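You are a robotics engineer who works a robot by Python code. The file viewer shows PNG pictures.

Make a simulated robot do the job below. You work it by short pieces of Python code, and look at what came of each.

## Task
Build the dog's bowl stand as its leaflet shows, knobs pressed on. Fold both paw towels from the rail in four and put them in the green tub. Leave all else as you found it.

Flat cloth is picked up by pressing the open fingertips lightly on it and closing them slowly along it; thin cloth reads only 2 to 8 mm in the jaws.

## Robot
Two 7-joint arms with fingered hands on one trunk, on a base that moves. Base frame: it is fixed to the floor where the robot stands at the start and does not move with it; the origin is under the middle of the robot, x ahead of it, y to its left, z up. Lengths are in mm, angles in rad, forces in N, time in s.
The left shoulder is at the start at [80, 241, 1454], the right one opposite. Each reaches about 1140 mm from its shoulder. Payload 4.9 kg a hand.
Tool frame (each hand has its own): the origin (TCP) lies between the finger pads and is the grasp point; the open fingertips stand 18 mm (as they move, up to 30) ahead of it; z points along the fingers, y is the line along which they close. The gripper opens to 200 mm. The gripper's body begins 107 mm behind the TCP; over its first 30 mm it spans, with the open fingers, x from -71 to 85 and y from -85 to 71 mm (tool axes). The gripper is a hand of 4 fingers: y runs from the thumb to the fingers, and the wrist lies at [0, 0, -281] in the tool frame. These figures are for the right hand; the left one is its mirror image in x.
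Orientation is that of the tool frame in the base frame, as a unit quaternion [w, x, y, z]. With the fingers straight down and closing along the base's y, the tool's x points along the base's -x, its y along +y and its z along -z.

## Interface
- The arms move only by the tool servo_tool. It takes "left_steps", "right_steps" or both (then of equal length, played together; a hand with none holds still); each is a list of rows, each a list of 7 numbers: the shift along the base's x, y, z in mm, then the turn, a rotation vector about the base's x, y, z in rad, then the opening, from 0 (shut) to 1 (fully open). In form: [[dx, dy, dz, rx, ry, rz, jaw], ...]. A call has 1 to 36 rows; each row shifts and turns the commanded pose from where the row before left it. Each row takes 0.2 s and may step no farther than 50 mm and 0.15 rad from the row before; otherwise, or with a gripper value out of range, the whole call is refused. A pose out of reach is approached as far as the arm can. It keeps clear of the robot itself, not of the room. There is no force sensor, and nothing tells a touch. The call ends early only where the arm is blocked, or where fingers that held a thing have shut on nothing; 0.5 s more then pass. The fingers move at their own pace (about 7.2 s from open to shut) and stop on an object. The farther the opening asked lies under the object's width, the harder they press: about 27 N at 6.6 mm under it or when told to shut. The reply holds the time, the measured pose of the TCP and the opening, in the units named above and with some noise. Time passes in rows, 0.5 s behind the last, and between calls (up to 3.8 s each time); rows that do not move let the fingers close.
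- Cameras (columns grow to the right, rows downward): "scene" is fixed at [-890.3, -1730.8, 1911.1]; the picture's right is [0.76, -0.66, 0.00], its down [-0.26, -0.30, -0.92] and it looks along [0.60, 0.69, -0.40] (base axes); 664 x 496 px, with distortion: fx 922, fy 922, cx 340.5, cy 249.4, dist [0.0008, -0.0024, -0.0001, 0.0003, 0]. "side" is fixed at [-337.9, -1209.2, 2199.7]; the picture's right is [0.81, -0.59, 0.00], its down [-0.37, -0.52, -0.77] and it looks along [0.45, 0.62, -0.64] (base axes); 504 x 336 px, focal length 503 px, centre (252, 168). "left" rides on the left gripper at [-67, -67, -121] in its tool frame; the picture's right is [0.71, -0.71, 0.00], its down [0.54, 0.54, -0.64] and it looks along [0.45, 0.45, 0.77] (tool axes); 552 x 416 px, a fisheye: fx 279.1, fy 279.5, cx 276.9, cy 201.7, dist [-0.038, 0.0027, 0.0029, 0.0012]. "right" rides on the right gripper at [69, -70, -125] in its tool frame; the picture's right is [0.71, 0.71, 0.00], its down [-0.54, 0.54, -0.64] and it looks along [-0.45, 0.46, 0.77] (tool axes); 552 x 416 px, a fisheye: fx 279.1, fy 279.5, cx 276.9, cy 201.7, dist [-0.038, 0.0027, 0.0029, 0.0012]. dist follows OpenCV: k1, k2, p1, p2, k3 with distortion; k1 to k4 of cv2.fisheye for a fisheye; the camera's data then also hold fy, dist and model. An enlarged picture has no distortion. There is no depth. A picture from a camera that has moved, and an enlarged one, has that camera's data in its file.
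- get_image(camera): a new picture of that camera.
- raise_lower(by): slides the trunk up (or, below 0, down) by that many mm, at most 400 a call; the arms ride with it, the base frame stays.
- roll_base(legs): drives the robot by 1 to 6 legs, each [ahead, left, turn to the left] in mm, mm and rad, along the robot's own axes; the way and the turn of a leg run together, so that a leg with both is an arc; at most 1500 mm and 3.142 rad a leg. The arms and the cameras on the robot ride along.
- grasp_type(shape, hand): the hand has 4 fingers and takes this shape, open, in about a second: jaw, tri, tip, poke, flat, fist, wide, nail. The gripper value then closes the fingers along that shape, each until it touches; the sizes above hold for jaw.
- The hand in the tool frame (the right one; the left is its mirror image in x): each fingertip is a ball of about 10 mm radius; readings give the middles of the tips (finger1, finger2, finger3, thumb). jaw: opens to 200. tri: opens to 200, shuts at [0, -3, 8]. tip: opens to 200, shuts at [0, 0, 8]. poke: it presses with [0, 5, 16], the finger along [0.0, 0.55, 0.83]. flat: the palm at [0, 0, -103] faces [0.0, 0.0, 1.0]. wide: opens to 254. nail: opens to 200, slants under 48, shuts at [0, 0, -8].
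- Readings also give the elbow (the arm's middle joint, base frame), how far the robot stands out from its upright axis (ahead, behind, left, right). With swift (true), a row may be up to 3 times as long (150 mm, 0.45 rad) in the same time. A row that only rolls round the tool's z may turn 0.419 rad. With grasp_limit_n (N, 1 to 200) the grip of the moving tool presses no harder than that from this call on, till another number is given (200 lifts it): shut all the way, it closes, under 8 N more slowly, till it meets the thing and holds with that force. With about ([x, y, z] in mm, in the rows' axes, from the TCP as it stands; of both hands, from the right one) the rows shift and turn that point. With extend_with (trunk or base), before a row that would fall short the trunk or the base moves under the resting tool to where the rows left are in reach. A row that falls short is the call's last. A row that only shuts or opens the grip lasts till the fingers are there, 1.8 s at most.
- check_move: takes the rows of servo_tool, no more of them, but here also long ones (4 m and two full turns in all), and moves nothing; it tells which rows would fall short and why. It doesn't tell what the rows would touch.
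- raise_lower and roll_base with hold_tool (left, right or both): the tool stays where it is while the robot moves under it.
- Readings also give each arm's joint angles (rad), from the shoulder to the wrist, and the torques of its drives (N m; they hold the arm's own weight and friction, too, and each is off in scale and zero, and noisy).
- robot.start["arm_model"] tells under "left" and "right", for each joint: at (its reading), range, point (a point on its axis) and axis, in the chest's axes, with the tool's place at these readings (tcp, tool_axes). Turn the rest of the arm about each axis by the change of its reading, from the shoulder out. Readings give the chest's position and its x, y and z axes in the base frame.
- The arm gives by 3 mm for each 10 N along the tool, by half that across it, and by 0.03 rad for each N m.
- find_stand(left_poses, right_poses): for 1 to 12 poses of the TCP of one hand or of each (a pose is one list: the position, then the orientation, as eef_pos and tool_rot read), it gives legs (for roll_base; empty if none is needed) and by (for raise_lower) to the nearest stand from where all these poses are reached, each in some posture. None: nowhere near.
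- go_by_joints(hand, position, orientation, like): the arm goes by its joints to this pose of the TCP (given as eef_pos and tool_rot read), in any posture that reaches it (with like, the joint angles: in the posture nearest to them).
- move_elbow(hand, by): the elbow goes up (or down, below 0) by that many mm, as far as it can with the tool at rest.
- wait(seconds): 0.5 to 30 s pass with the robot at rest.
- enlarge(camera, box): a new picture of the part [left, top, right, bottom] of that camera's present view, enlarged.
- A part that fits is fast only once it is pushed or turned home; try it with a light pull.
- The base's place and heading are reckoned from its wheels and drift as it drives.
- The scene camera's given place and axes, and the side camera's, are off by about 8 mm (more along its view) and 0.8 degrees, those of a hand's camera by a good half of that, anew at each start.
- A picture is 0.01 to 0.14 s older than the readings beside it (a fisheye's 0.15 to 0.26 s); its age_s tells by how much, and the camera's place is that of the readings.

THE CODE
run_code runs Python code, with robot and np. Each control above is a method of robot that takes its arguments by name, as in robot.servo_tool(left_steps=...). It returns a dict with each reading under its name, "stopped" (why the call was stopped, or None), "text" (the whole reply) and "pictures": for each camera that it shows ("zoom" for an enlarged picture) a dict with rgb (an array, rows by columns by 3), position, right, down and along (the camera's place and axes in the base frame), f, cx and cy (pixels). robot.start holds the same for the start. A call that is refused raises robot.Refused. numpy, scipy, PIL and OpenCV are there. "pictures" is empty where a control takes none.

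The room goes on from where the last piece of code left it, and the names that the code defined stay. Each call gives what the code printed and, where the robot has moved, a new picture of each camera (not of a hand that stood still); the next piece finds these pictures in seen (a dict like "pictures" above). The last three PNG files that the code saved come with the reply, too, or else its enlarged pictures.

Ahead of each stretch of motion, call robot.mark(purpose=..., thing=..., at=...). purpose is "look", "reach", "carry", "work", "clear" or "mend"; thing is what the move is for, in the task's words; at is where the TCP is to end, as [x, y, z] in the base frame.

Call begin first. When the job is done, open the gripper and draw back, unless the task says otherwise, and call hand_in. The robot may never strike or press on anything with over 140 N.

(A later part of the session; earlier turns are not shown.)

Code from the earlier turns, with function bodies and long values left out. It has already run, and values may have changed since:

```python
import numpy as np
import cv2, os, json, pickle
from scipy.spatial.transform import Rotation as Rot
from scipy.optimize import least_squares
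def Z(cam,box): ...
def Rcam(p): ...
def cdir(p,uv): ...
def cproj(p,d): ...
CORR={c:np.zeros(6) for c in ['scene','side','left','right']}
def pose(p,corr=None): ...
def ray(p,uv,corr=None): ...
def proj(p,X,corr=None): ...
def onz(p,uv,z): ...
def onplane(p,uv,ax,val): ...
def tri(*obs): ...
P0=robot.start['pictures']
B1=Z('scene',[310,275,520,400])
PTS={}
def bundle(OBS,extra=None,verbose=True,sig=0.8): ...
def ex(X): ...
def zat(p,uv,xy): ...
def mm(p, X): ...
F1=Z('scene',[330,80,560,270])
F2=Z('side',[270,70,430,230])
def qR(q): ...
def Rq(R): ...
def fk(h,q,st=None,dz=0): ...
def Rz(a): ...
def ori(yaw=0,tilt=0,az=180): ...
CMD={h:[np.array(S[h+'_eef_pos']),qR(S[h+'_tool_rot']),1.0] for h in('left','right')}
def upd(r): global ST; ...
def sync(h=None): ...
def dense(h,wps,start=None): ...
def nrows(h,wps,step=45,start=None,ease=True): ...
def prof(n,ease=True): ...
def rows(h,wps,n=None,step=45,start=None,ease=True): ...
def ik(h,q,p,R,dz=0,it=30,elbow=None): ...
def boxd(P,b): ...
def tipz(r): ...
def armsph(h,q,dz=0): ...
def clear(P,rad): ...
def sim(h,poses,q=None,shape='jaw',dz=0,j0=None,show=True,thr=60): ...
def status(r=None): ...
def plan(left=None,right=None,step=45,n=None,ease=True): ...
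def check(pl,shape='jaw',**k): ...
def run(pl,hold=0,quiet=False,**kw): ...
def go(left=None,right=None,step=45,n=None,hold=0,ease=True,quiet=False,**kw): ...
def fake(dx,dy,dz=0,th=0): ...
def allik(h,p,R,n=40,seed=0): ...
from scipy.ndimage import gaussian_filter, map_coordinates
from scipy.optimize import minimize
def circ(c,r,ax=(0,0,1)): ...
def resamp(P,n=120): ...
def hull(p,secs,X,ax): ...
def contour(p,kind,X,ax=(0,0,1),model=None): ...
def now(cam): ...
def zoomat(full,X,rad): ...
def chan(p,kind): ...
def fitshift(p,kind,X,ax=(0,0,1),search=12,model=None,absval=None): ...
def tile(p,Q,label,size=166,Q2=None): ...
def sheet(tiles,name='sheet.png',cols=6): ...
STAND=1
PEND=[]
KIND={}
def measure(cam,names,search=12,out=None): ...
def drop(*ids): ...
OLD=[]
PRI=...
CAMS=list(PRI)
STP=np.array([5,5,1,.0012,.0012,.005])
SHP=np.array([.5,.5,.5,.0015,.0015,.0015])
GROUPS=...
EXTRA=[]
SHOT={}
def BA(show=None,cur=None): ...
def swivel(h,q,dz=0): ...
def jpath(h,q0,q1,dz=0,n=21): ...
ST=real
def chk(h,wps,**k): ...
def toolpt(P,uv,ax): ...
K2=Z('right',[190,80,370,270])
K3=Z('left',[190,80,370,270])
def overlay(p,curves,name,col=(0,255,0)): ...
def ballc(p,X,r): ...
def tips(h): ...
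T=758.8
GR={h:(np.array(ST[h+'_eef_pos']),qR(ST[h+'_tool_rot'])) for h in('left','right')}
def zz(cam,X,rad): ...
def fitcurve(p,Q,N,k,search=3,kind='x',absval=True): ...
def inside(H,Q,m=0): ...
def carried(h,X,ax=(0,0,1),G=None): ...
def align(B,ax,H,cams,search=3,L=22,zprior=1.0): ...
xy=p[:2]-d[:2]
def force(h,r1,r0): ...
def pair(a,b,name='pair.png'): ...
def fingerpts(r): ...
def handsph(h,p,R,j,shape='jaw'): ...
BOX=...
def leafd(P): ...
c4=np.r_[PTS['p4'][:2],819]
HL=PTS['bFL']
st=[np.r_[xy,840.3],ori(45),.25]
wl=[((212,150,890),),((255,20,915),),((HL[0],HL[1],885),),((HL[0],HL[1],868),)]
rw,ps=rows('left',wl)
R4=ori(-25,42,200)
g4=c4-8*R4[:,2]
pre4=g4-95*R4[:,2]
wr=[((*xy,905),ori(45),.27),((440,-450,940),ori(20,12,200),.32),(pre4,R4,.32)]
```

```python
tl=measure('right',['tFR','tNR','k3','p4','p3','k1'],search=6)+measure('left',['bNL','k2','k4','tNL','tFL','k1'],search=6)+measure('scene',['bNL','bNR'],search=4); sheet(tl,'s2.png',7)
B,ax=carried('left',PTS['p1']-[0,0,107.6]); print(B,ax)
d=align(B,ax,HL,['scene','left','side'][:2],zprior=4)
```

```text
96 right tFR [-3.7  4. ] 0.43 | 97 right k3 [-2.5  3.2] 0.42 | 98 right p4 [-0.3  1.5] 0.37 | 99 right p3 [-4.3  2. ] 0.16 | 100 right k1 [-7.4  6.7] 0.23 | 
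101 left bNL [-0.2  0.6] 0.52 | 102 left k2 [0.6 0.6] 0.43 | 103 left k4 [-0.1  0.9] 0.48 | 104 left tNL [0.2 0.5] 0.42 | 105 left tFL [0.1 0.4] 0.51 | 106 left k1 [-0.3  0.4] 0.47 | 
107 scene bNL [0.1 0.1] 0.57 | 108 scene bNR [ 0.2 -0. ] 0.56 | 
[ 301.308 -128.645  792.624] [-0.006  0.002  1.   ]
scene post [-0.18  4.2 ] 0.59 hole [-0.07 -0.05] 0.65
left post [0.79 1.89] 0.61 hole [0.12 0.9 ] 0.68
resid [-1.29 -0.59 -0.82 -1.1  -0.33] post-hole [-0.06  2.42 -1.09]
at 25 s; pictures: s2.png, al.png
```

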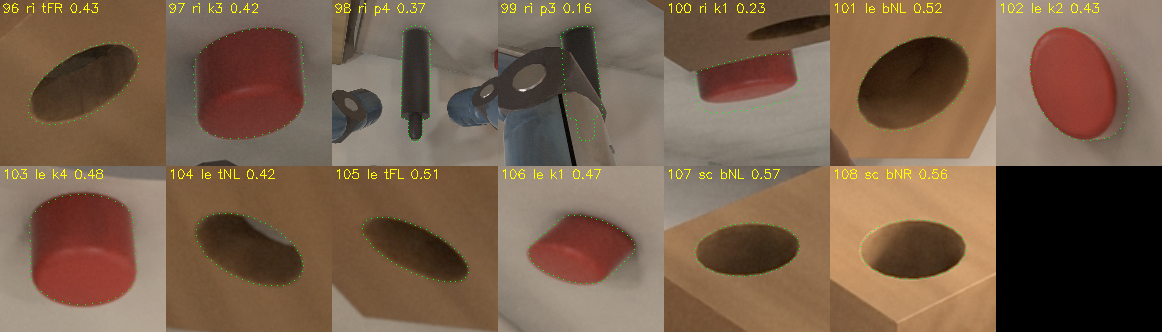

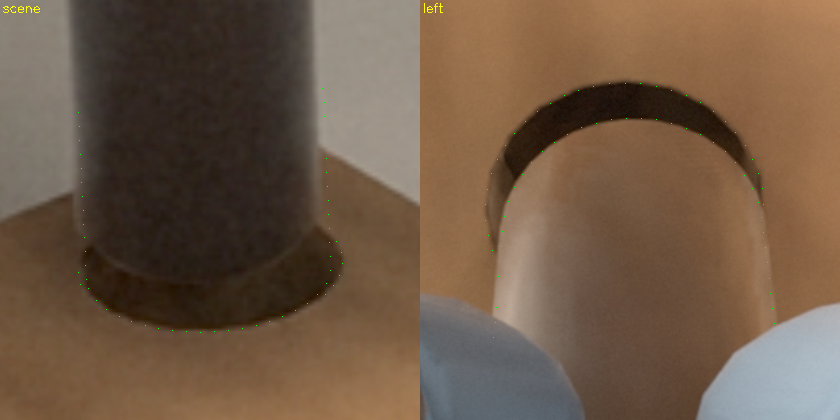

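```python
drop(99,100)
BA(show=['bNL','bNR','bFL','bFR','p3','p4','k1','k2','k3','k4','tNL','tFL','tNR','tFR'])
HL=PTS['bFL']
B=B+[-0.8,0.8,1]
d=align(B,ax,HL,['scene','left'],zprior=4,search=1.2,L=40)
```

```text
bFL [ 302.1 -128.7  791.7] [0.8 0.8 1.7] max 0.5
bFR [ 302.3 -439.   791.6] [0.8 0.8 1.7] max 0.2
bNL [ 166.  -128.7  791.8] [0.8 0.9 1.7] max 0.6
bNR [ 166.  -439.   791.8] [0.8 0.9 1.7] max 0.2
k1 [713.7  47.7 777.2] [1.1 0.9 1.7] max 0.1
k2 [ 375.7 -246.7  777.3] [0.8 0.7 1.7] max 0.5
k3 [ 739.1 -340.4  777.2] [1.1 0.8 1.7] max 0.3
k4 [275.1 129.3 777.2] [1.  0.8 1.7] max 2.0
p3 [ 750.  -210.3  870. ] [1.2 1.  1.7] max 0.4
p4 [ 747.3 -445.   870. ] [1.2 0.8 1.6] max 0.9
tFL [660.9 -79.3 793.3] [1.  0.8 1.7] max 1.0
tFR [ 611.7 -385.5  793.3] [0.9 0.8 1.7] max 0.6
tNL [526.6 -57.6 793.4] [0.9 0.7 1.7] max 1.3
tNR [ 477.5 -363.7  793.4] [0.8 0.8 1.7] max 0.4
scene [-3.4  8.6 -6.6] [12.9  0.3  9.9] sd [2.9 2.6 2.3] [0.9 1.3 0.9]
side [ 1.9 -5.7 -1.7] [ 3.4 -7.1 -2.3] sd [2.6 2.8 1.9] [1.2 1.3 1.3]
left [ -4.   -2.2 -17.9] [ 3.8 -5.1 -7.6] sd [0.9 1.4 1. ] [1.5 1.5 1.4]
right [ 0.7 -1.  -8.9] [ 2.  -0.1 -1.8] sd [0.9 1.5 1. ] [1.3 1.3 1.5]
stands {0: [-1.6, 1.5, -0.7, -0.4, -0.1, 0.4]} shot rms 0.34
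rms 0.4 outliers []
scene post [1.29 2.14] 0.56 hole [-0.29  0.05] 0.73
left post [-0.8   1.69] 0.44 hole [0.1  0.83] 0.68
resid [-1.13 -0.51 -0.73 -0.98 -0.19] post-hole [-0.04  2.36 -1.03]
at 25 s; pictures: al.png
```

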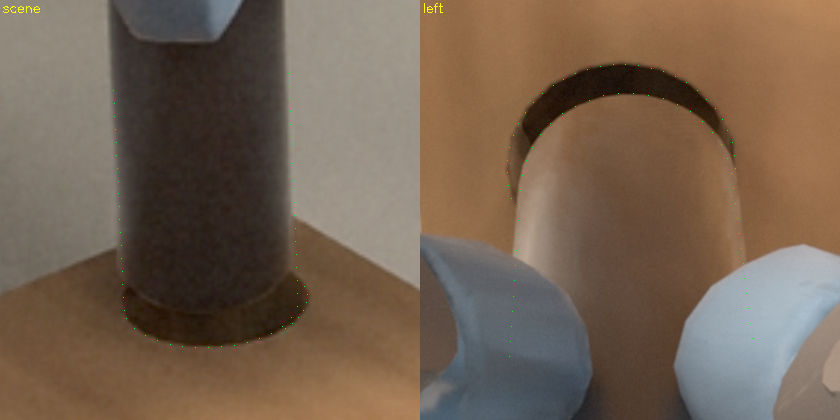

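```python
import inspect
TIPOBS=[]  # (cam, point in nominal camera frame, direction)
def addtips(p,X,uvs):
    o,R=pose(p,np.zeros(6))
    for x,uv in zip(X,uvs): TIPOBS.append((p['cam'],(x-o)@R,cdir(p,uv)))
def tipsfrom(p,h):
    # nominal tool pose from the picture's own camera data
    ax=np.array([[.7071,.7071,0],[-.5425,.5425,-.6414],[-.4535,.4535,.7672]]) if h=='right' else np.array([[.7071,-.7071,0],[.5425,.5425,-.6414],[.4535,.4535,.7672]])
    cp=np.array([69,-69.8,-125.3]) if h=='right' else np.array([-67,-67.4,-121.3])
    o,R=pose(p,np.zeros(6)); Rt=R@ax; return Rt,o-Rt@cp
for p,h,uvs,ft in((K2,'right',[(128,226),(395,226),(157,415),(369,415)],[[39.4,0.1,8.2],[-0.4,38.7,8.4],[-38.4,-0.1,7.7],[-0.4,-40.1,7.8]]),(K3,'left',[(154,229),(418,231),(177,419),(389,420)],[[-39.7,0.2,7.8],[0.7,38.8,8.0],[38.9,-0.2,7.3],[0.1,-40.1,8.1]])):
    Rt,t=tipsfrom(p,h); X=np.array(ft)@Rt.T+t; pr=proj(p,X); order=[np.argmin(np.linalg.norm(pr-uv,axis=1)) for uv in uvs]
    print(h,t,(pr[order]-uvs).round(1)); addtips(p,X[order],uvs)
FS={c:0. for c in CAMS}
def BA(show=None,cur=None,fs=0.0):
    cur=STAND if cur is None else cur
    O=[o for o in OLD+PEND if o['ok']]; names=sorted({o['name'] for o in O}); ni={n:i for i,n in enumerate(names)}
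    key=lambda o:(o['cam'],o['t'],o['stand'])
    shots=sorted({key(o) for o in O if o['cam'] in('left','right')}); si={s:i for i,s in enumerate(shots)}
    stands=sorted({s[2] for s in shots}-{cur}); ti={s:i for i,s in enumerate(stands)}
    ci=np.array([CAMS.index(o['cam']) for o in O]); pi=np.array([ni[o['name']] for o in O])
    sh=np.array([si.get(key(o),-1) for o in O]); st=np.array([ti.get(o['stand'],-1) if o['cam'] in('left','right') else -1 for o in O])
    po=[pose({**o['p']},np.zeros(6)) for o in O]; o0=np.array([p[0] for p in po]); R0=np.array([p[1] for p in po]); d=np.array([cdir(o['p'],o['uv']) for o in O])
    e1=np.cross(d,[0,1,0.]);e1/=np.linalg.norm(e1,axis=1)[:,None];e2=np.cross(d,e1)
    dist=np.array([np.linalg.norm(PTS[o['name']]-a) for o,a in zip(O,o0)])
    sg=np.array([o.get('sig',{'p':.5,'k':.35}.get(KIND.get(o['name'],o['name'][0]),.2)) for o in O]); sg=np.hypot(sg,np.where(sh>=0,dist*.0003,0))
    ns,nt=len(shots),len(stands); n0=24+6*ns+6*nt; PR=np.array([PRI[c] for c in CAMS])
    tc=np.array([CAMS.index(t[0]) for t in TIPOBS]); tX=np.array([t[1] for t in TIPOBS]); td=np.array([t[2] for t in TIPOBS])
    def res(x,det=False):
        C=x[:24].reshape(4,6)*PR; Sx=np.vstack([x[24:24+6*ns].reshape(-1,6)*SHP,np.zeros(6)]); Tx=np.vstack([x[24+6*ns:n0].reshape(-1,6)*STP,np.zeros(6)]); X=x[n0:].reshape(-1,3)
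        P=X[pi]-[0,0,800]; P=P+np.cross(Tx[st,3:],P)+Tx[st,:3]+[0,0,800]
        v=np.einsum('ni,nij->nj',P-o0,R0); c=C[ci]+Sx[sh]; v=Rot.from_rotvec(-c[:,3:]).apply(v-c[:,:3]); v/=np.linalg.norm(v,axis=1)[:,None]
        e=np.c_[(v*e1).sum(1),(v*e2).sum(1)]*dist[:,None]
        w=Rot.from_rotvec(-C[tc,3:]).apply(tX-C[tc,:3]); et=np.cross(w,td)
        if det: return e,et
        D=dict(zip(names,X)); ex=[]
        for g in GROUPS:
            zs=np.array([D[n][2] for n in g if n in D])
            if len(zs): ex+=list((zs-zs.mean())/0.4)
        for f in EXTRA: ex+=list(f(D))
        return np.r_[x[:n0],(e/sg[:,None]).ravel(),et.ravel()/0.8,ex,((X-X0)/30).ravel()]
    X0=np.array([PTS[n] for n in names])
    x0=np.r_[np.concatenate([CORR[c]/PRI[c] for c in CAMS]),np.zeros(6*ns+6*nt),X0.ravel()]
    s=least_squares(res,x0,loss='soft_l1',f_scale=2.5,x_scale='jac')
    sd=np.sqrt(np.diag(np.linalg.pinv(s.jac.T@s.jac))); e,et=res(s.x,True); e=np.linalg.norm(e,axis=1)
    for i,c in enumerate(CAMS): CORR[c]=s.x[6*i:6*i+6]*PRI[c]
    for k,i in si.items(): SHOT[k]=s.x[24+6*i:30+6*i]*SHP
    for n,i in ni.items():
        PTS[n]=s.x[n0+3*i:n0+3*i+3]
        if show is None or n in show: print(n,PTS[n].round(1),sd[n0+3*i:n0+3*i+3].round(1),'max',e[pi==i].max().round(1))
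    for i,c in enumerate(CAMS): print(c,CORR[c][:3].round(1),(CORR[c][3:]*1000).round(1),'sd',(sd[6*i:6*i+3]*PRI[c][:3]).round(1),(sd[6*i+3:6*i+6]*PRI[c][3:]*1000).round(1))
    print('stands',{k:(s.x[24+6*ns+6*i:30+6*ns+6*i]*STP*[1,1,1,1e3,1e3,1e3]).round(1).tolist() for k,i in ti.items()},'shot rms',np.sqrt(np.mean(s.x[24:24+6*ns]**2)).round(2),'tips',np.linalg.norm(et,axis=1).round(1))
    print('rms',np.sqrt(np.mean(e**2)).round(2),'outliers',[((o['cam'],o['name'],o['t']),round(v,1)) for o,v,g in zip(O,e,sg) if v>3.5*g])
PRI['left'][2]=PRI['right'][2]=12
BA(show=['bNL','bNR','bFL','bFR','p3','p4','k1','k2','k3','k4','tNL','tFL','tNR','tFR'])
for k,v in SHOT.items(): print(k,(v*[1,1,1,1e3,1e3,1e3]).round(1))
```

```text
right [ 390.858 -383.232  927.017] [[ 3.2 -8.3]
 [ 1.6 -7.6]
 [ 4.2 -8.4]
 [-0.2 -8.3]]
left [207.843 160.921 925.876] [[ 4.5 -0.2]
 [-0.  -2.6]
 [ 5.3 -5.8]
 [-1.8 -4.9]]
bFL [ 301.7 -129.   789.8] [0.5 0.5 0.8] max 0.5
bFR [ 302.1 -439.4  789.8] [0.5 0.5 0.8] max 0.2
bNL [ 165.5 -129.   789.9] [0.5 0.5 0.8] max 0.6
bNR [ 165.8 -439.5  789.9] [0.5 0.5 0.8] max 0.2
k1 [713.6  47.9 775.4] [0.8 0.9 0.8] max 0.2
k2 [ 375.4 -247.   775.5] [0.5 0.5 0.8] max 0.5
k3 [ 739.1 -340.5  775.4] [0.8 0.7 0.8] max 0.2
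k4 [274.6 129.2 775.4] [0.6 0.6 0.8] max 2.0
p3 [ 750.1 -210.2  868.3] [0.9 0.9 0.8] max 0.5
p4 [ 747.4 -445.1  868.3] [0.9 0.7 0.7] max 0.9
tFL [660.8 -79.2 791.5] [0.6 0.7 0.8] max 1.0
tFR [ 611.7 -385.7  791.5] [0.6 0.6 0.7] max 0.6
tNL [526.3 -57.7 791.6] [0.5 0.6 0.7] max 1.2
tNR [ 477.3 -364.   791.6] [0.5 0.5 0.8] max 0.3
scene [-2.7 10.9 -7.3] [13.1 -0.1  9.5] sd [2.5 2.  2.1] [0.8 1.1 0.8]
side [ 2.2 -3.7 -1.8] [ 3.7 -7.3 -2.7] sd [2.4 2.3 1.8] [1.2 1.3 1.2]
left [ -3.6  -3.2 -16.7] [ 3.9 -4.9 -8.2] sd [0.4 0.5 0.7] [1.4 1.4 1.3]
right [ 1.  -2.8 -8.2] [ 1.6 -0.  -2.4] sd [0.4 0.5 0.6] [1.3 1.3 1.3]
stands {0: [-1.8, 1.2, -0.8, -0.4, 0.0, 0.3]} shot rms 0.4 tips [0.3 0.2 0.8 0.4 0.8 0.3 0.9 0.8]
rms 0.4 outliers []
('left', 0, 0) [-0.1  0.2 -0.2 -1.4  0.3  0.1]
('left', 2.6, 1) [ 0.1 -0.1  0.1  0.6 -0.6 -0.2]
('right', 0, 0) [-0.  -0.1  0.   0.7 -0.4 -0. ]
('right', 2.6, 1) [-0.   0.4 -0.2 -1.2 -0.1 -1.1]
('left', 5.9, 1) [-0.  -0.1  0.   0.2 -0.1  0.2]
('right', 5.9, 1) [-0.1 -0.2  0.5 -0.4 -0.7 -0.1]
('left', 8.0, 1) [ 0.1  0.1  0.  -0.2  0.2  0. ]
('right', 8.0, 1) [-0.2  0.3  0.1 -0.3  0.6  0.7]
('left', 25.5, 1) [-0.2 -0.4 -0.1  1.2 -0.2 -0.4]
('right', 25.5, 1) [ 0.  -0.  -0.5  0.6  0.1  0.3]
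at 25 s; pictures: none, as the robot has not moved
```

```python
T=760.2
def edgemap(p,s):
    a=np.log(p['rgb'].astype(float)+6); ch=[a.mean(2),2.0*(a[...,0]-a[...,2])]
    return [(gaussian_filter(c,s,order=(0,1))*s,gaussian_filter(c,s,order=(1,0))*s) for c in ch]
def escore(G,Q,N,mask=None,g0=0.05):
    co=[Q[...,1].ravel(),Q[...,0].ravel()]; sh=Q.shape[:-1]
    g=np.sqrt(sum((map_coordinates(gx,co,order=1).reshape(sh)*N[...,0]+map_coordinates(gy,co,order=1).reshape(sh)*N[...,1])**2 for gx,gy in G))
    g=g/(g+g0)
    if mask is not None:
        m=map_coordinates(mask,co,order=1).reshape(sh); g=g*m+0.3*(1-m)
    return g.mean(-1)
def fit2(p,Q,N,k,search,mask=None,d0=(0,0)):
    G=edgemap(p,max(1.3,.22*k)); g=np.arange(-search*k,search*k+.1,max(1,.15*k)); D=np.array([(a,b) for a in g for b in g])+d0
    d=D[np.argmax(escore(G,Q[None]+D[:,None],N[None],mask))]
    r=minimize(lambda x:-escore(G,Q+x,N,mask),d,method='Nelder-Mead',options=dict(xatol=.02,fatol=1e-6,initial_simplex=[d,d+[1,0],d+[0,1]]))
    return r.x,-r.fun
def align(B,ax,H,cams,search=3,L=25,zprior=4.0):
    A=[];b=[];tl=[]
    for c in cams:
        z=zz(c,H+[0,0,10],32); k=1/mm(z,H)
        Hp=hull(z,[(0,13.85),(84,13.85)],B,ax); Q,N=resamp(hull(z,[(0,13.85),(L,13.85)],B,ax),200); keep=np.array([abs(cv2.pointPolygonTest(Hp.astype(np.float32),(float(a),float(b_)),True))<.3 for a,b_ in Q]); Q,N=Q[keep],N[keep]
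        Qh,N2=resamp(proj(z,circ(H,15.0)),160); keep=~inside(Hp,Qh,0.8*k); Q2,N2=Qh[keep],N2[keep]
        d2,s2=fit2(z,Q2,N2,k,1.5)
        mask=np.ones(z['rgb'].shape[:2],np.float32)
        for q in Q2+d2: cv2.circle(mask,(int(round(q[0])),int(round(q[1]))),int(.7*k),0,-1)
        d1,s1=fit2(z,Q,N,k,search,mask,d2)
        J=(proj(z,B+np.eye(3))-proj(z,B)).T; A.append(J/k/.25); b.append((d1-d2)/k/.25)
        print(c,'post',(d1/k).round(2),round(s1,2),'hole',(d2/k).round(2),round(s2,2))
        tl.append(tile(z,np.vstack([Q+d1,Q2+d2]),c,420))
    A.append(np.array([[0,0,1/zprior]]));b.append([0]); A=np.vstack(A);b=np.concatenate(b); x=np.linalg.lstsq(A,b,rcond=None)[0]
    sheet(tl,'al.png'); print('resid',((A@x-b)*.25).round(2),'post-hole',(B+x-H).round(2)); return B+x-H
HL=PTS['bFL']; B=HL+[-1,1,4.5]
d=align(B,ax,HL,['scene','left'],search=2)
```

```text
scene post [ 0.27 -1.36] 0.79 hole [ 0.04 -0.09] 0.9
left post [0.12 0.57] 0.74 hole [0.3  1.16] 0.84
resid [0.41 0.19 0.26 0.35 0.11] post-hole [-1.06 -0.19  6.24]
at 25 s; pictures: al.png
```

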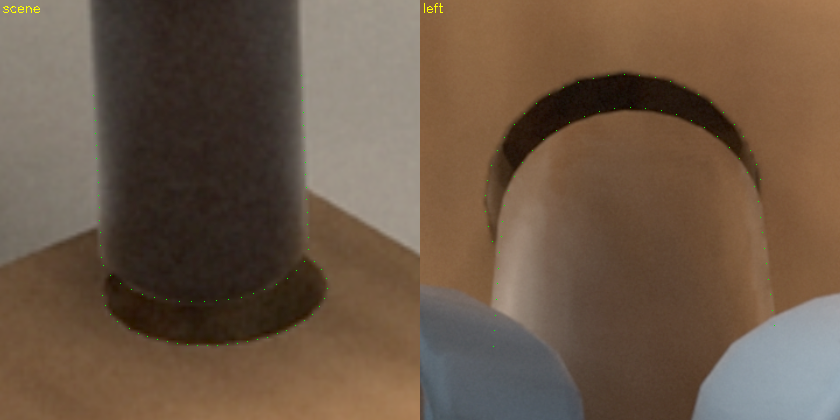

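```python
p=CMD['left'][0]; xyl=p[:2]-[-1.1,0.1]; zbl=p[2]-6.0-22.0
c4=np.r_[PTS['p4'][:2],820]; g4=c4-8*R4[:,2]
robot.mark(purpose='carry',thing='second post into the base board (left); right reaches the third post',at=[*xyl,zbl])
r=go(left=[((*xyl,p[2]-3),),((*xyl,p[2]-12),)],right=[(g4,R4,.32)],n=6)
V=[zz(c,c4,75) for c in('scene','right')]
```

```text
t 27.9 stopped: None
left [302.6, -128.0, 855.7] err [ 0.   0.5 -0.3] [-0.001 -0.002 -0.009] w 23.6 elbow [35.0, -379.0, 1336.0] q [-1.32  1.36  2.2   2.   -1.06 -1.12 -0.1 ]
right [742.3, -447.1, 825.4] err [-0.  -0.1 -0.5] [-0.01   0.002  0.002] w 64.2 elbow [200.0, -645.0, 1186.0] q [ 0.68  0.93 -1.58  1.04  0.85 -0.54 -0.59]
chest [-178.6, -213.6, 1453.6] base [-187.3, -206.8, 0.005]
at 28 s; pictures: scene, right, left, side, 257_zoom.png, 259_zoom.png
```

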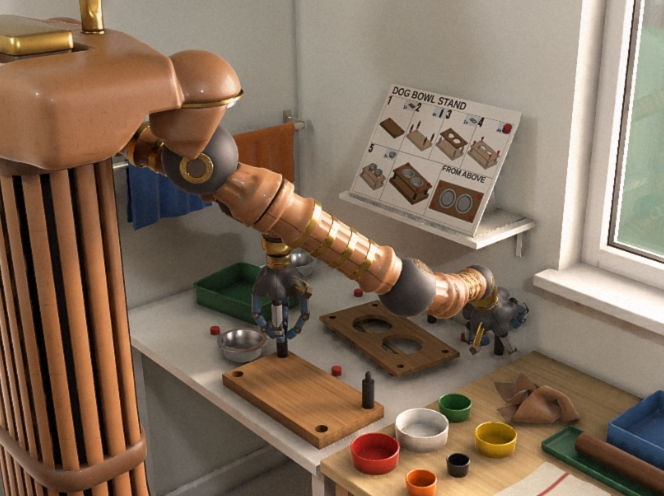

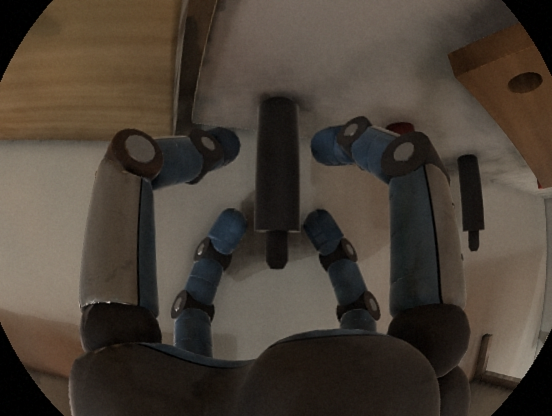

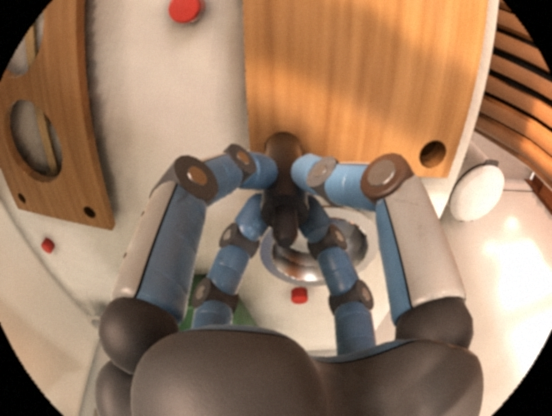

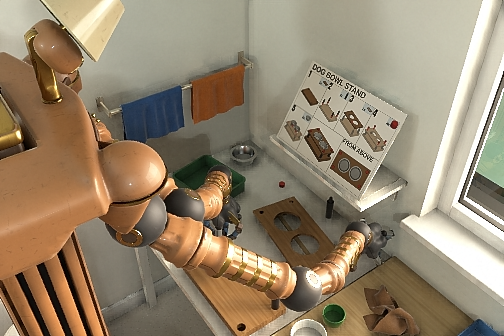

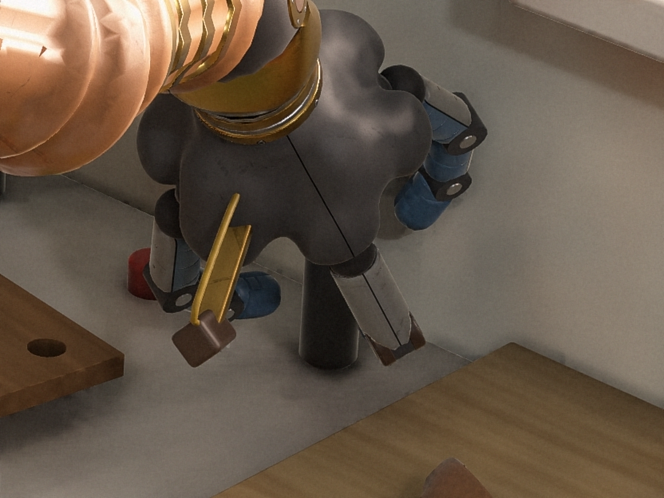

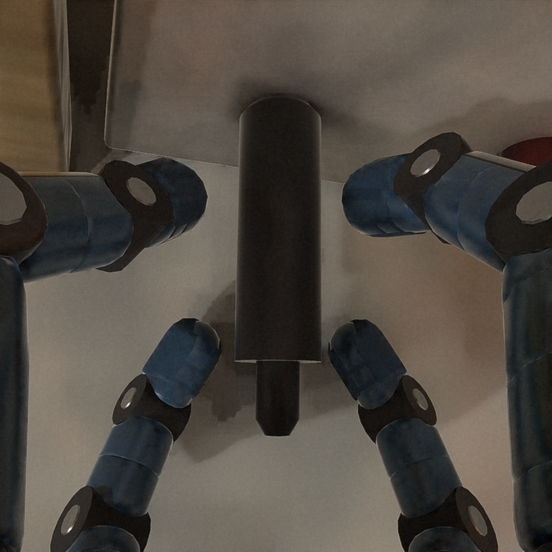

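```python
tl=measure('right',['tFR','p4','p3'],search=4); sheet(tl,'s2.png',7)
BA(show=['p3','p4','k3'])
c4=np.r_[PTS['p4'][:2],820]; g4=c4-8*R4[:,2]+0.5*np.array([np.sin(np.radians(200)),-np.cos(np.radians(200)),0]); print(g4)
PRE4=zz('right',c4,75)
rl=ST
r=go(left=[((*xyl,zbl-3.5),)],right=[(g4,R4,.22)],n=4)
print(force('left',r,rl))
r=go(left=[(None,None,.27)],right=[(None,None,0)],n=1,hold=1)
print(r['right_fingertips'])
V=[zz(c,c4,75) for c in('right',)]
```

```text
109 right tFR [ 2.4 -0.3] 0.56 | 110 right p4 [ 0.8 -0.1] 0.46 | 111 right p3 [ 1.9 -0. ] 0.61 | 
k3 [ 738.9 -340.1  775.5] [0.8 0.7 0.7] max 0.2
p3 [ 749.8 -209.9  868.2] [0.8 0.8 0.7] max 0.5
p4 [ 747.2 -444.7  868.1] [0.8 0.6 0.6] max 0.9
scene [-2.2 11.2 -5.9] [13.2 -0.4  9.4] sd [2.3 2.  1.9] [0.8 1.  0.8]
side [ 2.6 -3.4 -0.8] [ 3.9 -7.6 -2.8] sd [2.3 2.3 1.7] [1.2 1.2 1.1]
left [ -3.5  -3.2 -16.5] [ 3.8 -4.9 -8.4] sd [0.4 0.5 0.6] [1.4 1.4 1.3]
right [ 0.9 -2.9 -7.8] [ 1.3  0.2 -2.5] sd [0.4 0.4 0.6] [1.2 1.2 1.2]
stands {0: [-1.5, 1.2, -0.8, -0.4, 0.0, 0.4]} shot rms 0.44 tips [0.3 0.3 0.7 0.4 0.7 0.3 0.8 0.8]
rms 0.4 outliers []
[ 742.034 -446.105  825.945]
t 29.2 stopped: None
left [303.0, -128.0, 840.1] err [0.4 0.5 3.6] [-0.001 -0.002 -0.009] w 23.9 elbow [36.0, -376.0, 1325.0] q [-1.31  1.33  2.22  1.97 -1.04 -1.11 -0.09]
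right [741.5, -445.9, 825.0] err [-0.5  0.2 -0.9] [-0.01   0.002  0.002] w 43.7 elbow [200.0, -644.0, 1186.1] q [ 0.68  0.93 -1.57  1.04  0.85 -0.54 -0.59]
chest [-179.4, -213.5, 1453.8] base [-187.3, -206.8, 0.005]
[0.707 0.098 7.815]
t 31.6 stopped: None
left [303.0, -128.7, 836.1] err [ 0.4 -0.2 -0.4] [-0.001 -0.002 -0.011] w 54.2 elbow [36.0, -375.0, 1323.0] q [-1.31  1.33  2.22  1.97 -1.04 -1.1  -0.09]
right [741.7, -446.0, 825.1] err [-0.3  0.1 -0.8] [-0.01   0.002  0.002] w 0.0 elbow [199.0, -645.0, 1186.0] q [ 0.68  0.93 -1.57  1.04  0.85 -0.54 -0.58]
chest [-178.6, -213.5, 1453.6] base [-187.3, -206.8, 0.005]
[[11.4, 1.4, 9.2], [0.9, 11.1, 9.6], [-12.5, 0.1, 9.8], [0.2, -10.1, 10.1]]
at 32 s; pictures: scene, right, left, side, s2.png
```

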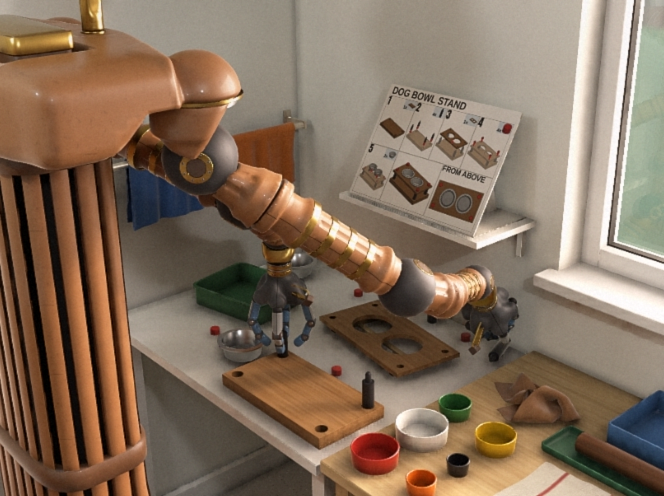

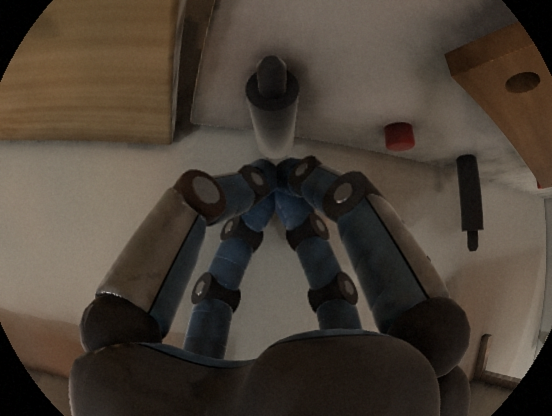

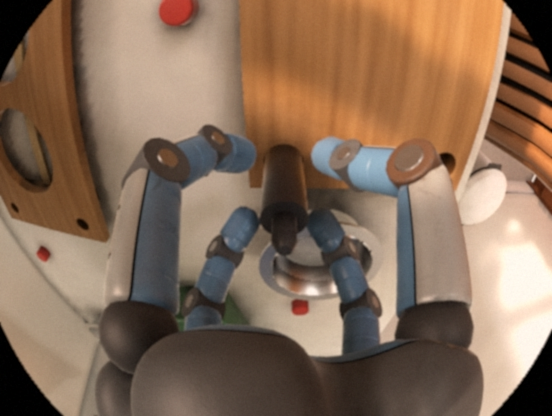

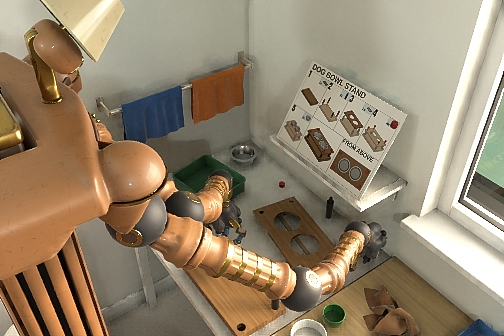

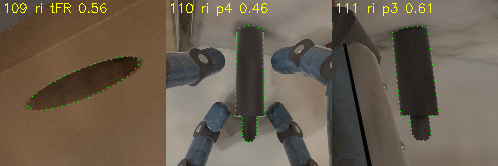

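```python
V1=zz('right',[725,-450,774],70); V2=zz('scene',[725,-450,774],70); V3=zz('side',[725,-450,774],70)
```

```text
at 32 s; pictures: 273_zoom.png, 275_zoom.png, 277_zoom.png
```

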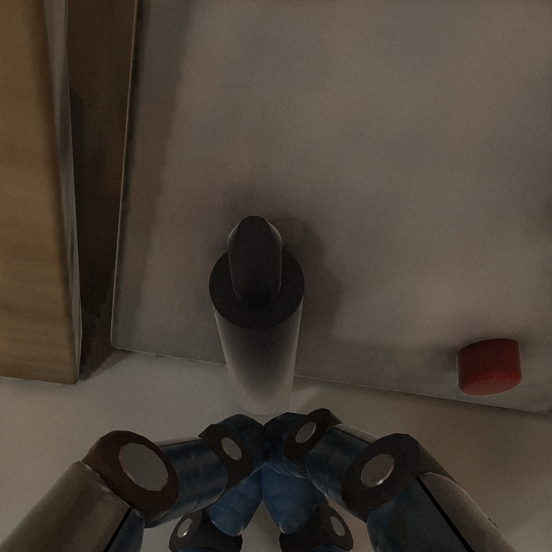

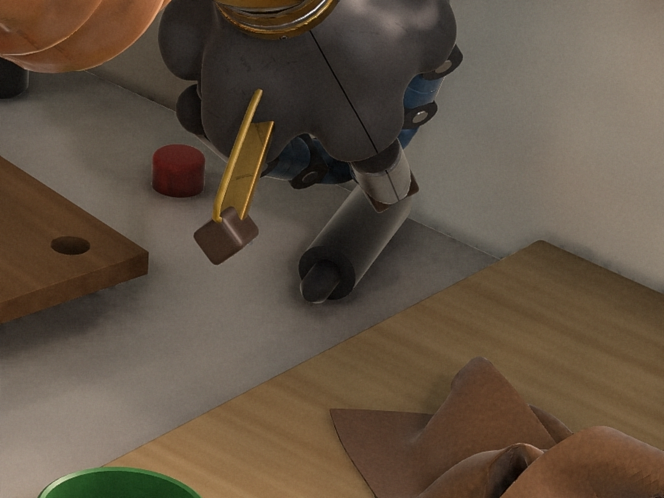

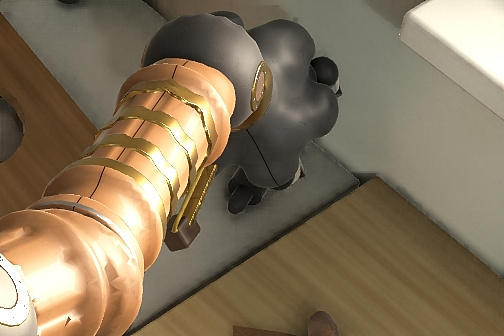

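```python
sh,e=tri((V1,(256.5,288)),(V2,(327,274)));print('shoulder',sh,e)
tp,e=tri((V1,(254,226)),(V2,(313,292)));print('tip',tp,e)
def postcontour(p,tip,ax): return contour(p,'p',tip,ax)
def fitpost(views,tip,ax,masks=None,it=2,prior=0.0):
    ax=np.array(ax,float)/np.linalg.norm(ax); u=np.cross(ax,[.3,.5,.8]);u/=np.linalg.norm(u);v=np.cross(ax,u); mid=np.array(tip)-54*ax
    def unp(x):
        a=ax+u*x[3]/54+v*x[4]/54; a/=np.linalg.norm(a); return mid+x[:3]+54*a,a
    x=np.zeros(5)
    for s in (1.2,.6,.3)[-it-1:]:
        Gs=[edgemap(p,max(1.3,s/mm(p,mid))) for p in views]
        def f(x):
            t,a=unp(x); return -sum(escore(G,*postcontour(p,t,a),None if masks is None else masks[i],g0=.08) for i,(p,G) in enumerate(zip(views,Gs)))+prior*(x@x)
        x=minimize(f,x,method='Nelder-Mead',options=dict(xatol=.03,fatol=1e-5,initial_simplex=np.vstack([x,x+np.eye(5)*s*1.5]),maxfev=500)).x
    t,a=unp(x); sheet([tile(p,postcontour(p,t,a)[0],p['cam'],420) for p in views],'fp.png'); return t,a
a0=(tp-sh)/np.linalg.norm(tp-sh); print(a0)
t,a=fitpost([V1,V2],sh+23.6*a0,a0); print('tip',t,'axis',a,'foot',t-107.6*a)
```

```text
shoulder [ 707.109 -461.578  773.051] [0.9, 0.9]
tip [ 685.399 -470.28   773.246] [1.1, 1.1]
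[-0.928 -0.372  0.008]
tip [ 685.077 -469.956  772.668] axis [-0.933 -0.361 -0.002] foot [ 785.429 -431.133  772.858]
at 32 s; pictures: fp.png
```

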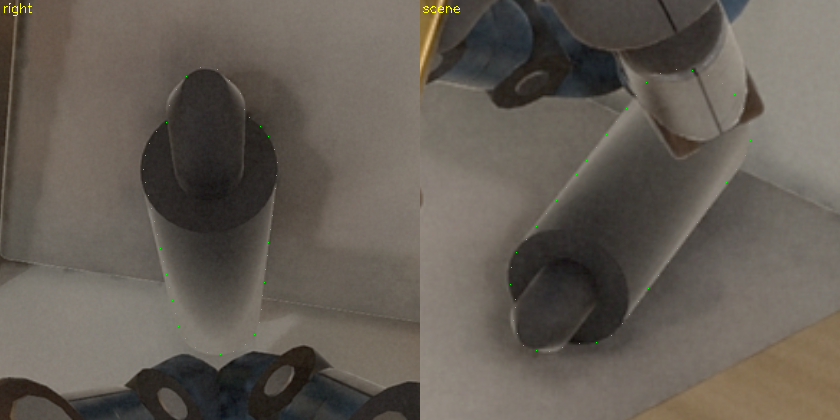

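```python
for o in PEND:
    pass
T=760.0
P4tip,P4ax=t,a
f=-a.copy(); f[2]=0; f/=np.linalg.norm(f); az4=np.degrees(np.arctan2(-f[1],-f[0]))%360; print(az4)
def lowori(az,th,h='right'): return ori(az-225.4+0.4,th,az)
R4=lowori(az4,45)
def pairpose(X,R,r,side):
    """TCP that puts the middle between two neighbouring tips (side: unit vector in tool xy) on X"""
    return np.array(X)-R@np.r_[np.array(side)*r/np.sqrt(2),8]
LOW=np.array([1,-1])/np.sqrt(2)
pin4=t-a*(23.6+13); pin4[2]=772.0
gfin=pairpose(pin4,R4,32.5,LOW); gopen=pairpose(pin4+[0,0,0.5]-2*f,R4,41,LOW)
print(pin4,gfin,gopen)
BOX['table'][1][2]=T; BOX['post2']=([288,-143,T],[316,-115,875])
BOX['plate']=([450,-395,T],[690,-27,792])
for g,j in((gopen,.31),(gfin,.225)): print({k:round(v,1) for k,v in clear(*handsph('right',g,R4,j)).items() if v<40})
robot.mark(purpose='mend',thing='the tipped post',at=gfin.tolist())
pl=plan(right=[(CMD['right'][0]+[-6,-2,0],None,.31),(gopen+[0,0,12],R4,.31),(gopen+[0,0,2],R4,.31)],left=[((*xyl,915),),((290,-20,945),),((274.6,129,900),)],step=38)
for h,v in pl.items(): sim(h,v[1])
r=run(pl)
V1=zz('right',pin4,60); V2=zz('scene',pin4,60)
```

```text
201.15002618003007
[ 719.212 -456.75   772.   ] [ 729.091 -452.928  793.907] [ 731.19  -452.116  798.657]
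{'wallx': np.float64(22.3), 'table': np.float64(2.0), 'plate': np.float64(20.1)}
{'wallx': np.float64(28.8), 'table': np.float64(1.5), 'plate': np.float64(22.9)}
left 11 rows; ikerr 0.0 q [-0.84  1.27  2.1   2.17 -1.01 -1.34 -0.69] elbow [ 201. -260. 1300.] 
  hand {'board': (48, 0), 'post2': (6, 0)} arm {}
right 11 rows; ikerr 0.0002 q [ 0.71  0.89 -1.6   1.02  0.88 -0.43 -0.66] elbow [ 184. -647. 1171.] 
  hand {'shelf': (37, 0), 'wallx': (22, 10), 'table': (4, 10), 'sill': (42, 0), 'plate': (20, 10)} arm {'shelf': (32, 0), 'leaflet': (62, 0)}
t 34.3 stopped: None
left [274.6, 129.3, 899.7] err [ 0.   0.3 -0.3] [-0.003 -0.001 -0.011] w 54.2 elbow [184.0, -264.0, 1275.0] q [-0.88  1.21  2.08  2.18 -0.97 -1.4  -0.67]
right [731.1, -452.0, 800.9] err [-0.1  0.1  0.2] [-0.011  0.002 -0.004] w 61.7 elbow [182.0, -646.0, 1168.0] q [ 0.72  0.88 -1.59  1.02  0.84 -0.44 -0.64]
chest [-178.4, -212.0, 1452.9] base [-187.3, -206.8, 0.005]
at 34 s; pictures: scene, right, left, side, 280_zoom.png, 282_zoom.png
```

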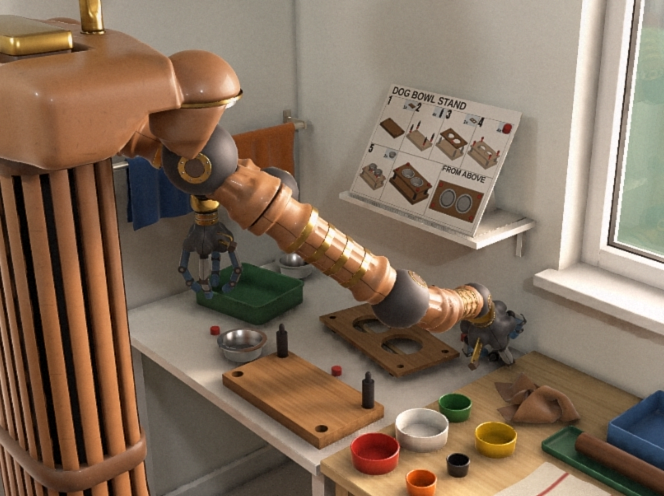

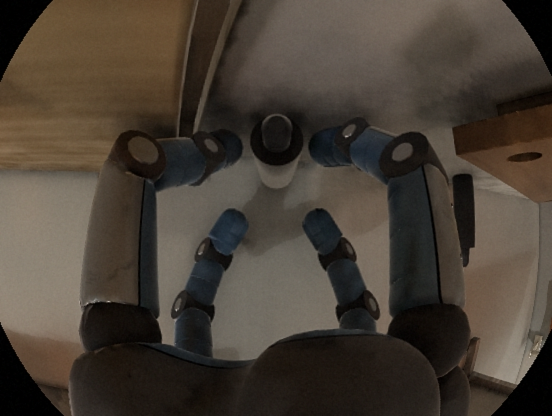

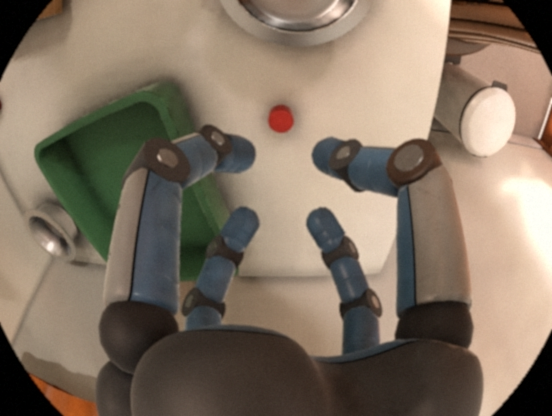

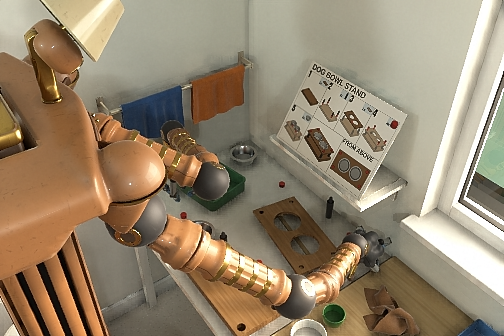

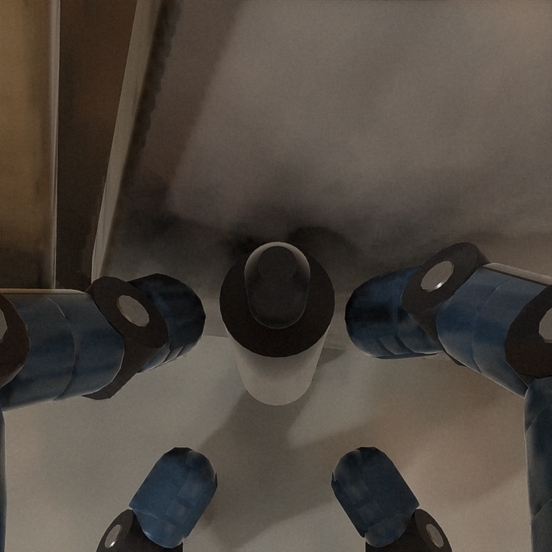

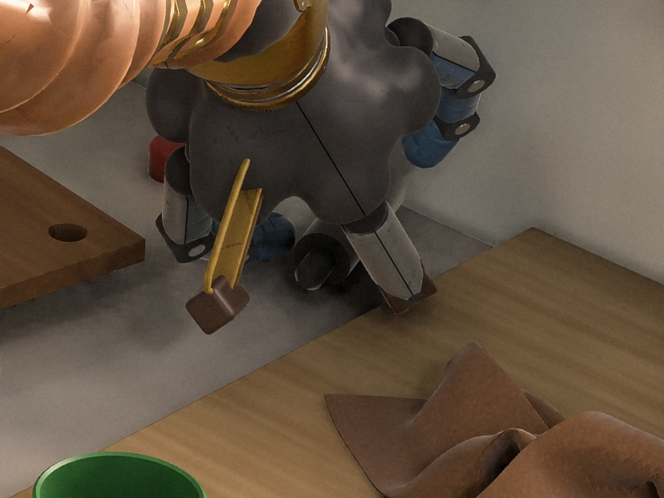

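```python
pin4[2]=772.5
g1=pairpose(pin4,R4,35,LOW); gfin=pairpose(pin4,R4,32.5,LOW)
def direct(h,lst,**kw):
    p,R,j=CMD[h]; rw=[];ps=[]
    for w in lst:
        p2=np.array(w[0],float) if w[0] is not None else p; R2=w[1] if w[1] is not None else R; j=w[2] if w[2] is not None else j
        rw.append([*map(float,p2-p),*map(float,Rot.from_matrix(R2@R.T).as_rotvec()),float(j)]); ps.append((p2,R2,j)); p,R=p2,R2
    return {h:(rw,ps)}
r=run(direct('right',[((CMD['right'][0]+g1)/2,None,.28),(g1,None,.255),((g1+gfin)/2,None,.23),(gfin,None,.20),(None,None,.20)]),grasp_limit_n=12)
print(r['right_fingertips'])
V1=zz('right',pin4,60)
```

```text
t 35.8 stopped: None
left [274.7, 129.1, 899.8] err [ 0.1  0.1 -0.2] [-0.003 -0.003 -0.011] w 54.2 elbow [184.0, -264.0, 1275.0] q [-0.88  1.21  2.08  2.18 -0.97 -1.4  -0.67]
right [729.4, -453.3, 794.8] err [ 0.3 -0.4  0.4] [-0.011  0.003  0.003] w 42.8 elbow [183.0, -645.0, 1168.0] q [ 0.71  0.88 -1.6   1.01  0.87 -0.43 -0.66]
chest [-178.6, -212.1, 1452.9] base [-187.3, -206.8, 0.005]
[[25.0, 4.5, 5.2], [0.0, 16.3, -0.3], [-16.5, -0.9, 0.5], [-0.4, -28.7, 5.8]]
at 36 s; pictures: scene, right, side, 286_zoom.png
```

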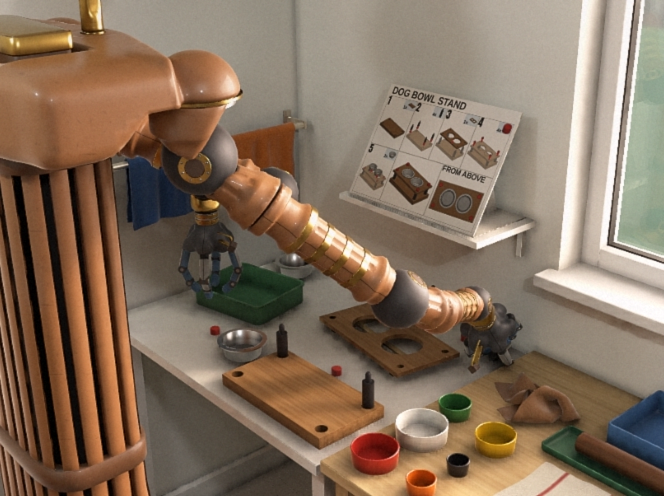

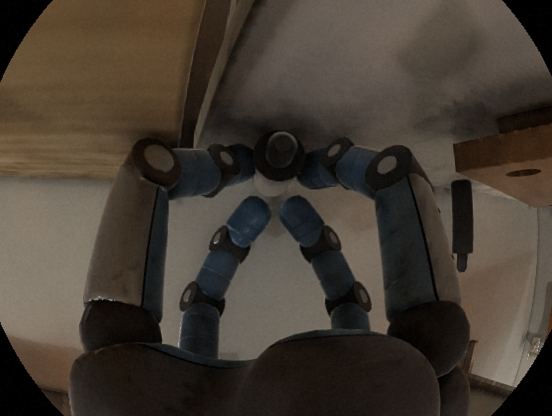

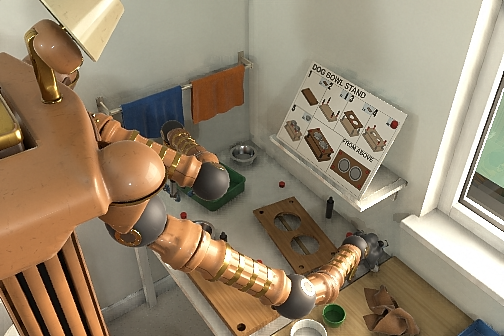

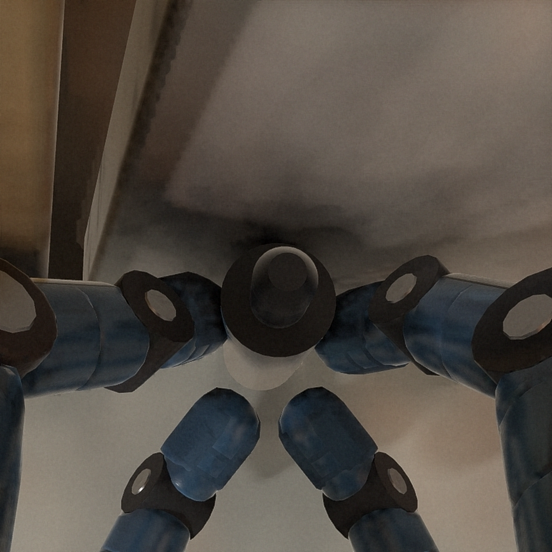

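```python
V2=zz('scene',pin4,60)
t2,a2=fitpost([V1,V2],P4tip,P4ax,it=1,prior=.0005); print(t2,a2,t2-107.6*a2)
def tiprel(h,t,a):
    for X in tips(h):
        s=(t-X)@a; v=X-(t-s*a); print('tip',X.round(1),'along',round(s,1),'off',v.round(1),round(np.linalg.norm(v),1))
tiprel('right',t2,a2)
```

```text
[ 685.09  -468.573  775.558] [-0.942 -0.336  0.025] [ 786.409 -432.448  772.868]
tip [ 715.6 -436.4  780.7] along 39.4 off [-6.6 18.9  6.2] 21.0
tip [ 732.6 -439.6  803. ] along 53.8 off [-3.1 10.9 28.8] 30.9
tip [ 741.5 -461.7  802.3] along 54.7 off [  4.9 -11.5  28.1] 30.8
tip [ 727.5 -476.3  776.8] along 37.3 off [  7.3 -20.3   2.2] 21.6
at 36 s; pictures: fp.png
```

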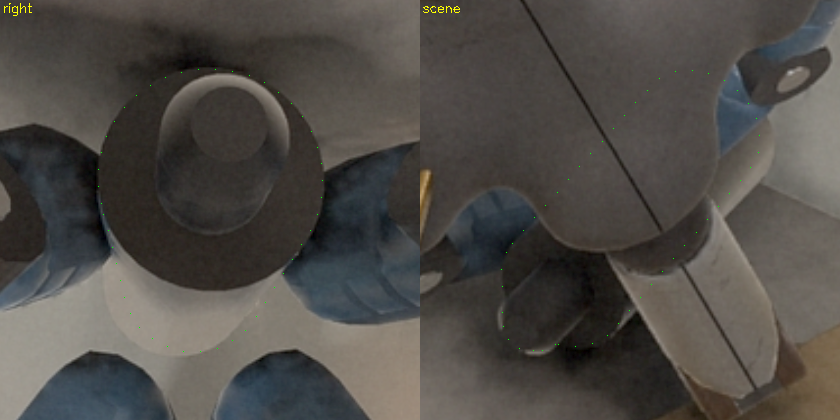

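```python
GR['right']=(np.array(ST['right_eef_pos']),qR(ST['right_tool_rot'])); P4tip,P4ax=t2,a2
p=CMD['right'][0]
pl=plan(right=[(p+[-4,0,12],),(p+[-28,0,32],)],n=6); sim('right',pl['right'][1])
r=run(pl); print(r['right_fingertips'])
t,a=carried('right',P4tip,P4ax)
V1=zz('right',t-40*a,60); V2=zz('scene',t-54*a,70)
```

```text
right 6 rows; ikerr 0.0002 q [ 0.85  0.85 -1.61  1.22  0.74 -0.54 -0.58] elbow [ 149. -675. 1159.] 
  hand {'wallx': (31, 0), 'table': (8, 0), 'plate': (24, 0)} arm {'shelf': (69, 3), 'leaflet': (99, 2)}
t 37.5 stopped: None
left [274.9, 129.1, 899.8] err [ 0.3  0.1 -0.2] [-0.003 -0.003 -0.011] w 54.2 elbow [184.0, -264.0, 1275.0] q [-0.88  1.21  2.08  2.18 -0.97 -1.4  -0.67]
right [701.0, -453.3, 826.1] err [-0.1 -0.4 -0.3] [-0.004  0.001  0.005] w 39.7 elbow [147.0, -675.0, 1156.0] q [ 0.85  0.85 -1.6   1.22  0.73 -0.54 -0.59]
chest [-178.3, -212.4, 1452.9] base [-187.3, -206.8, 0.005]
[[26.2, 1.7, 6.6], [-0.3, 25.7, 5.5], [-26.8, -0.6, 5.7], [-0.2, -28.6, 8.2]]
at 38 s; pictures: scene, right, side, 292_zoom.png, 294_zoom.png
```

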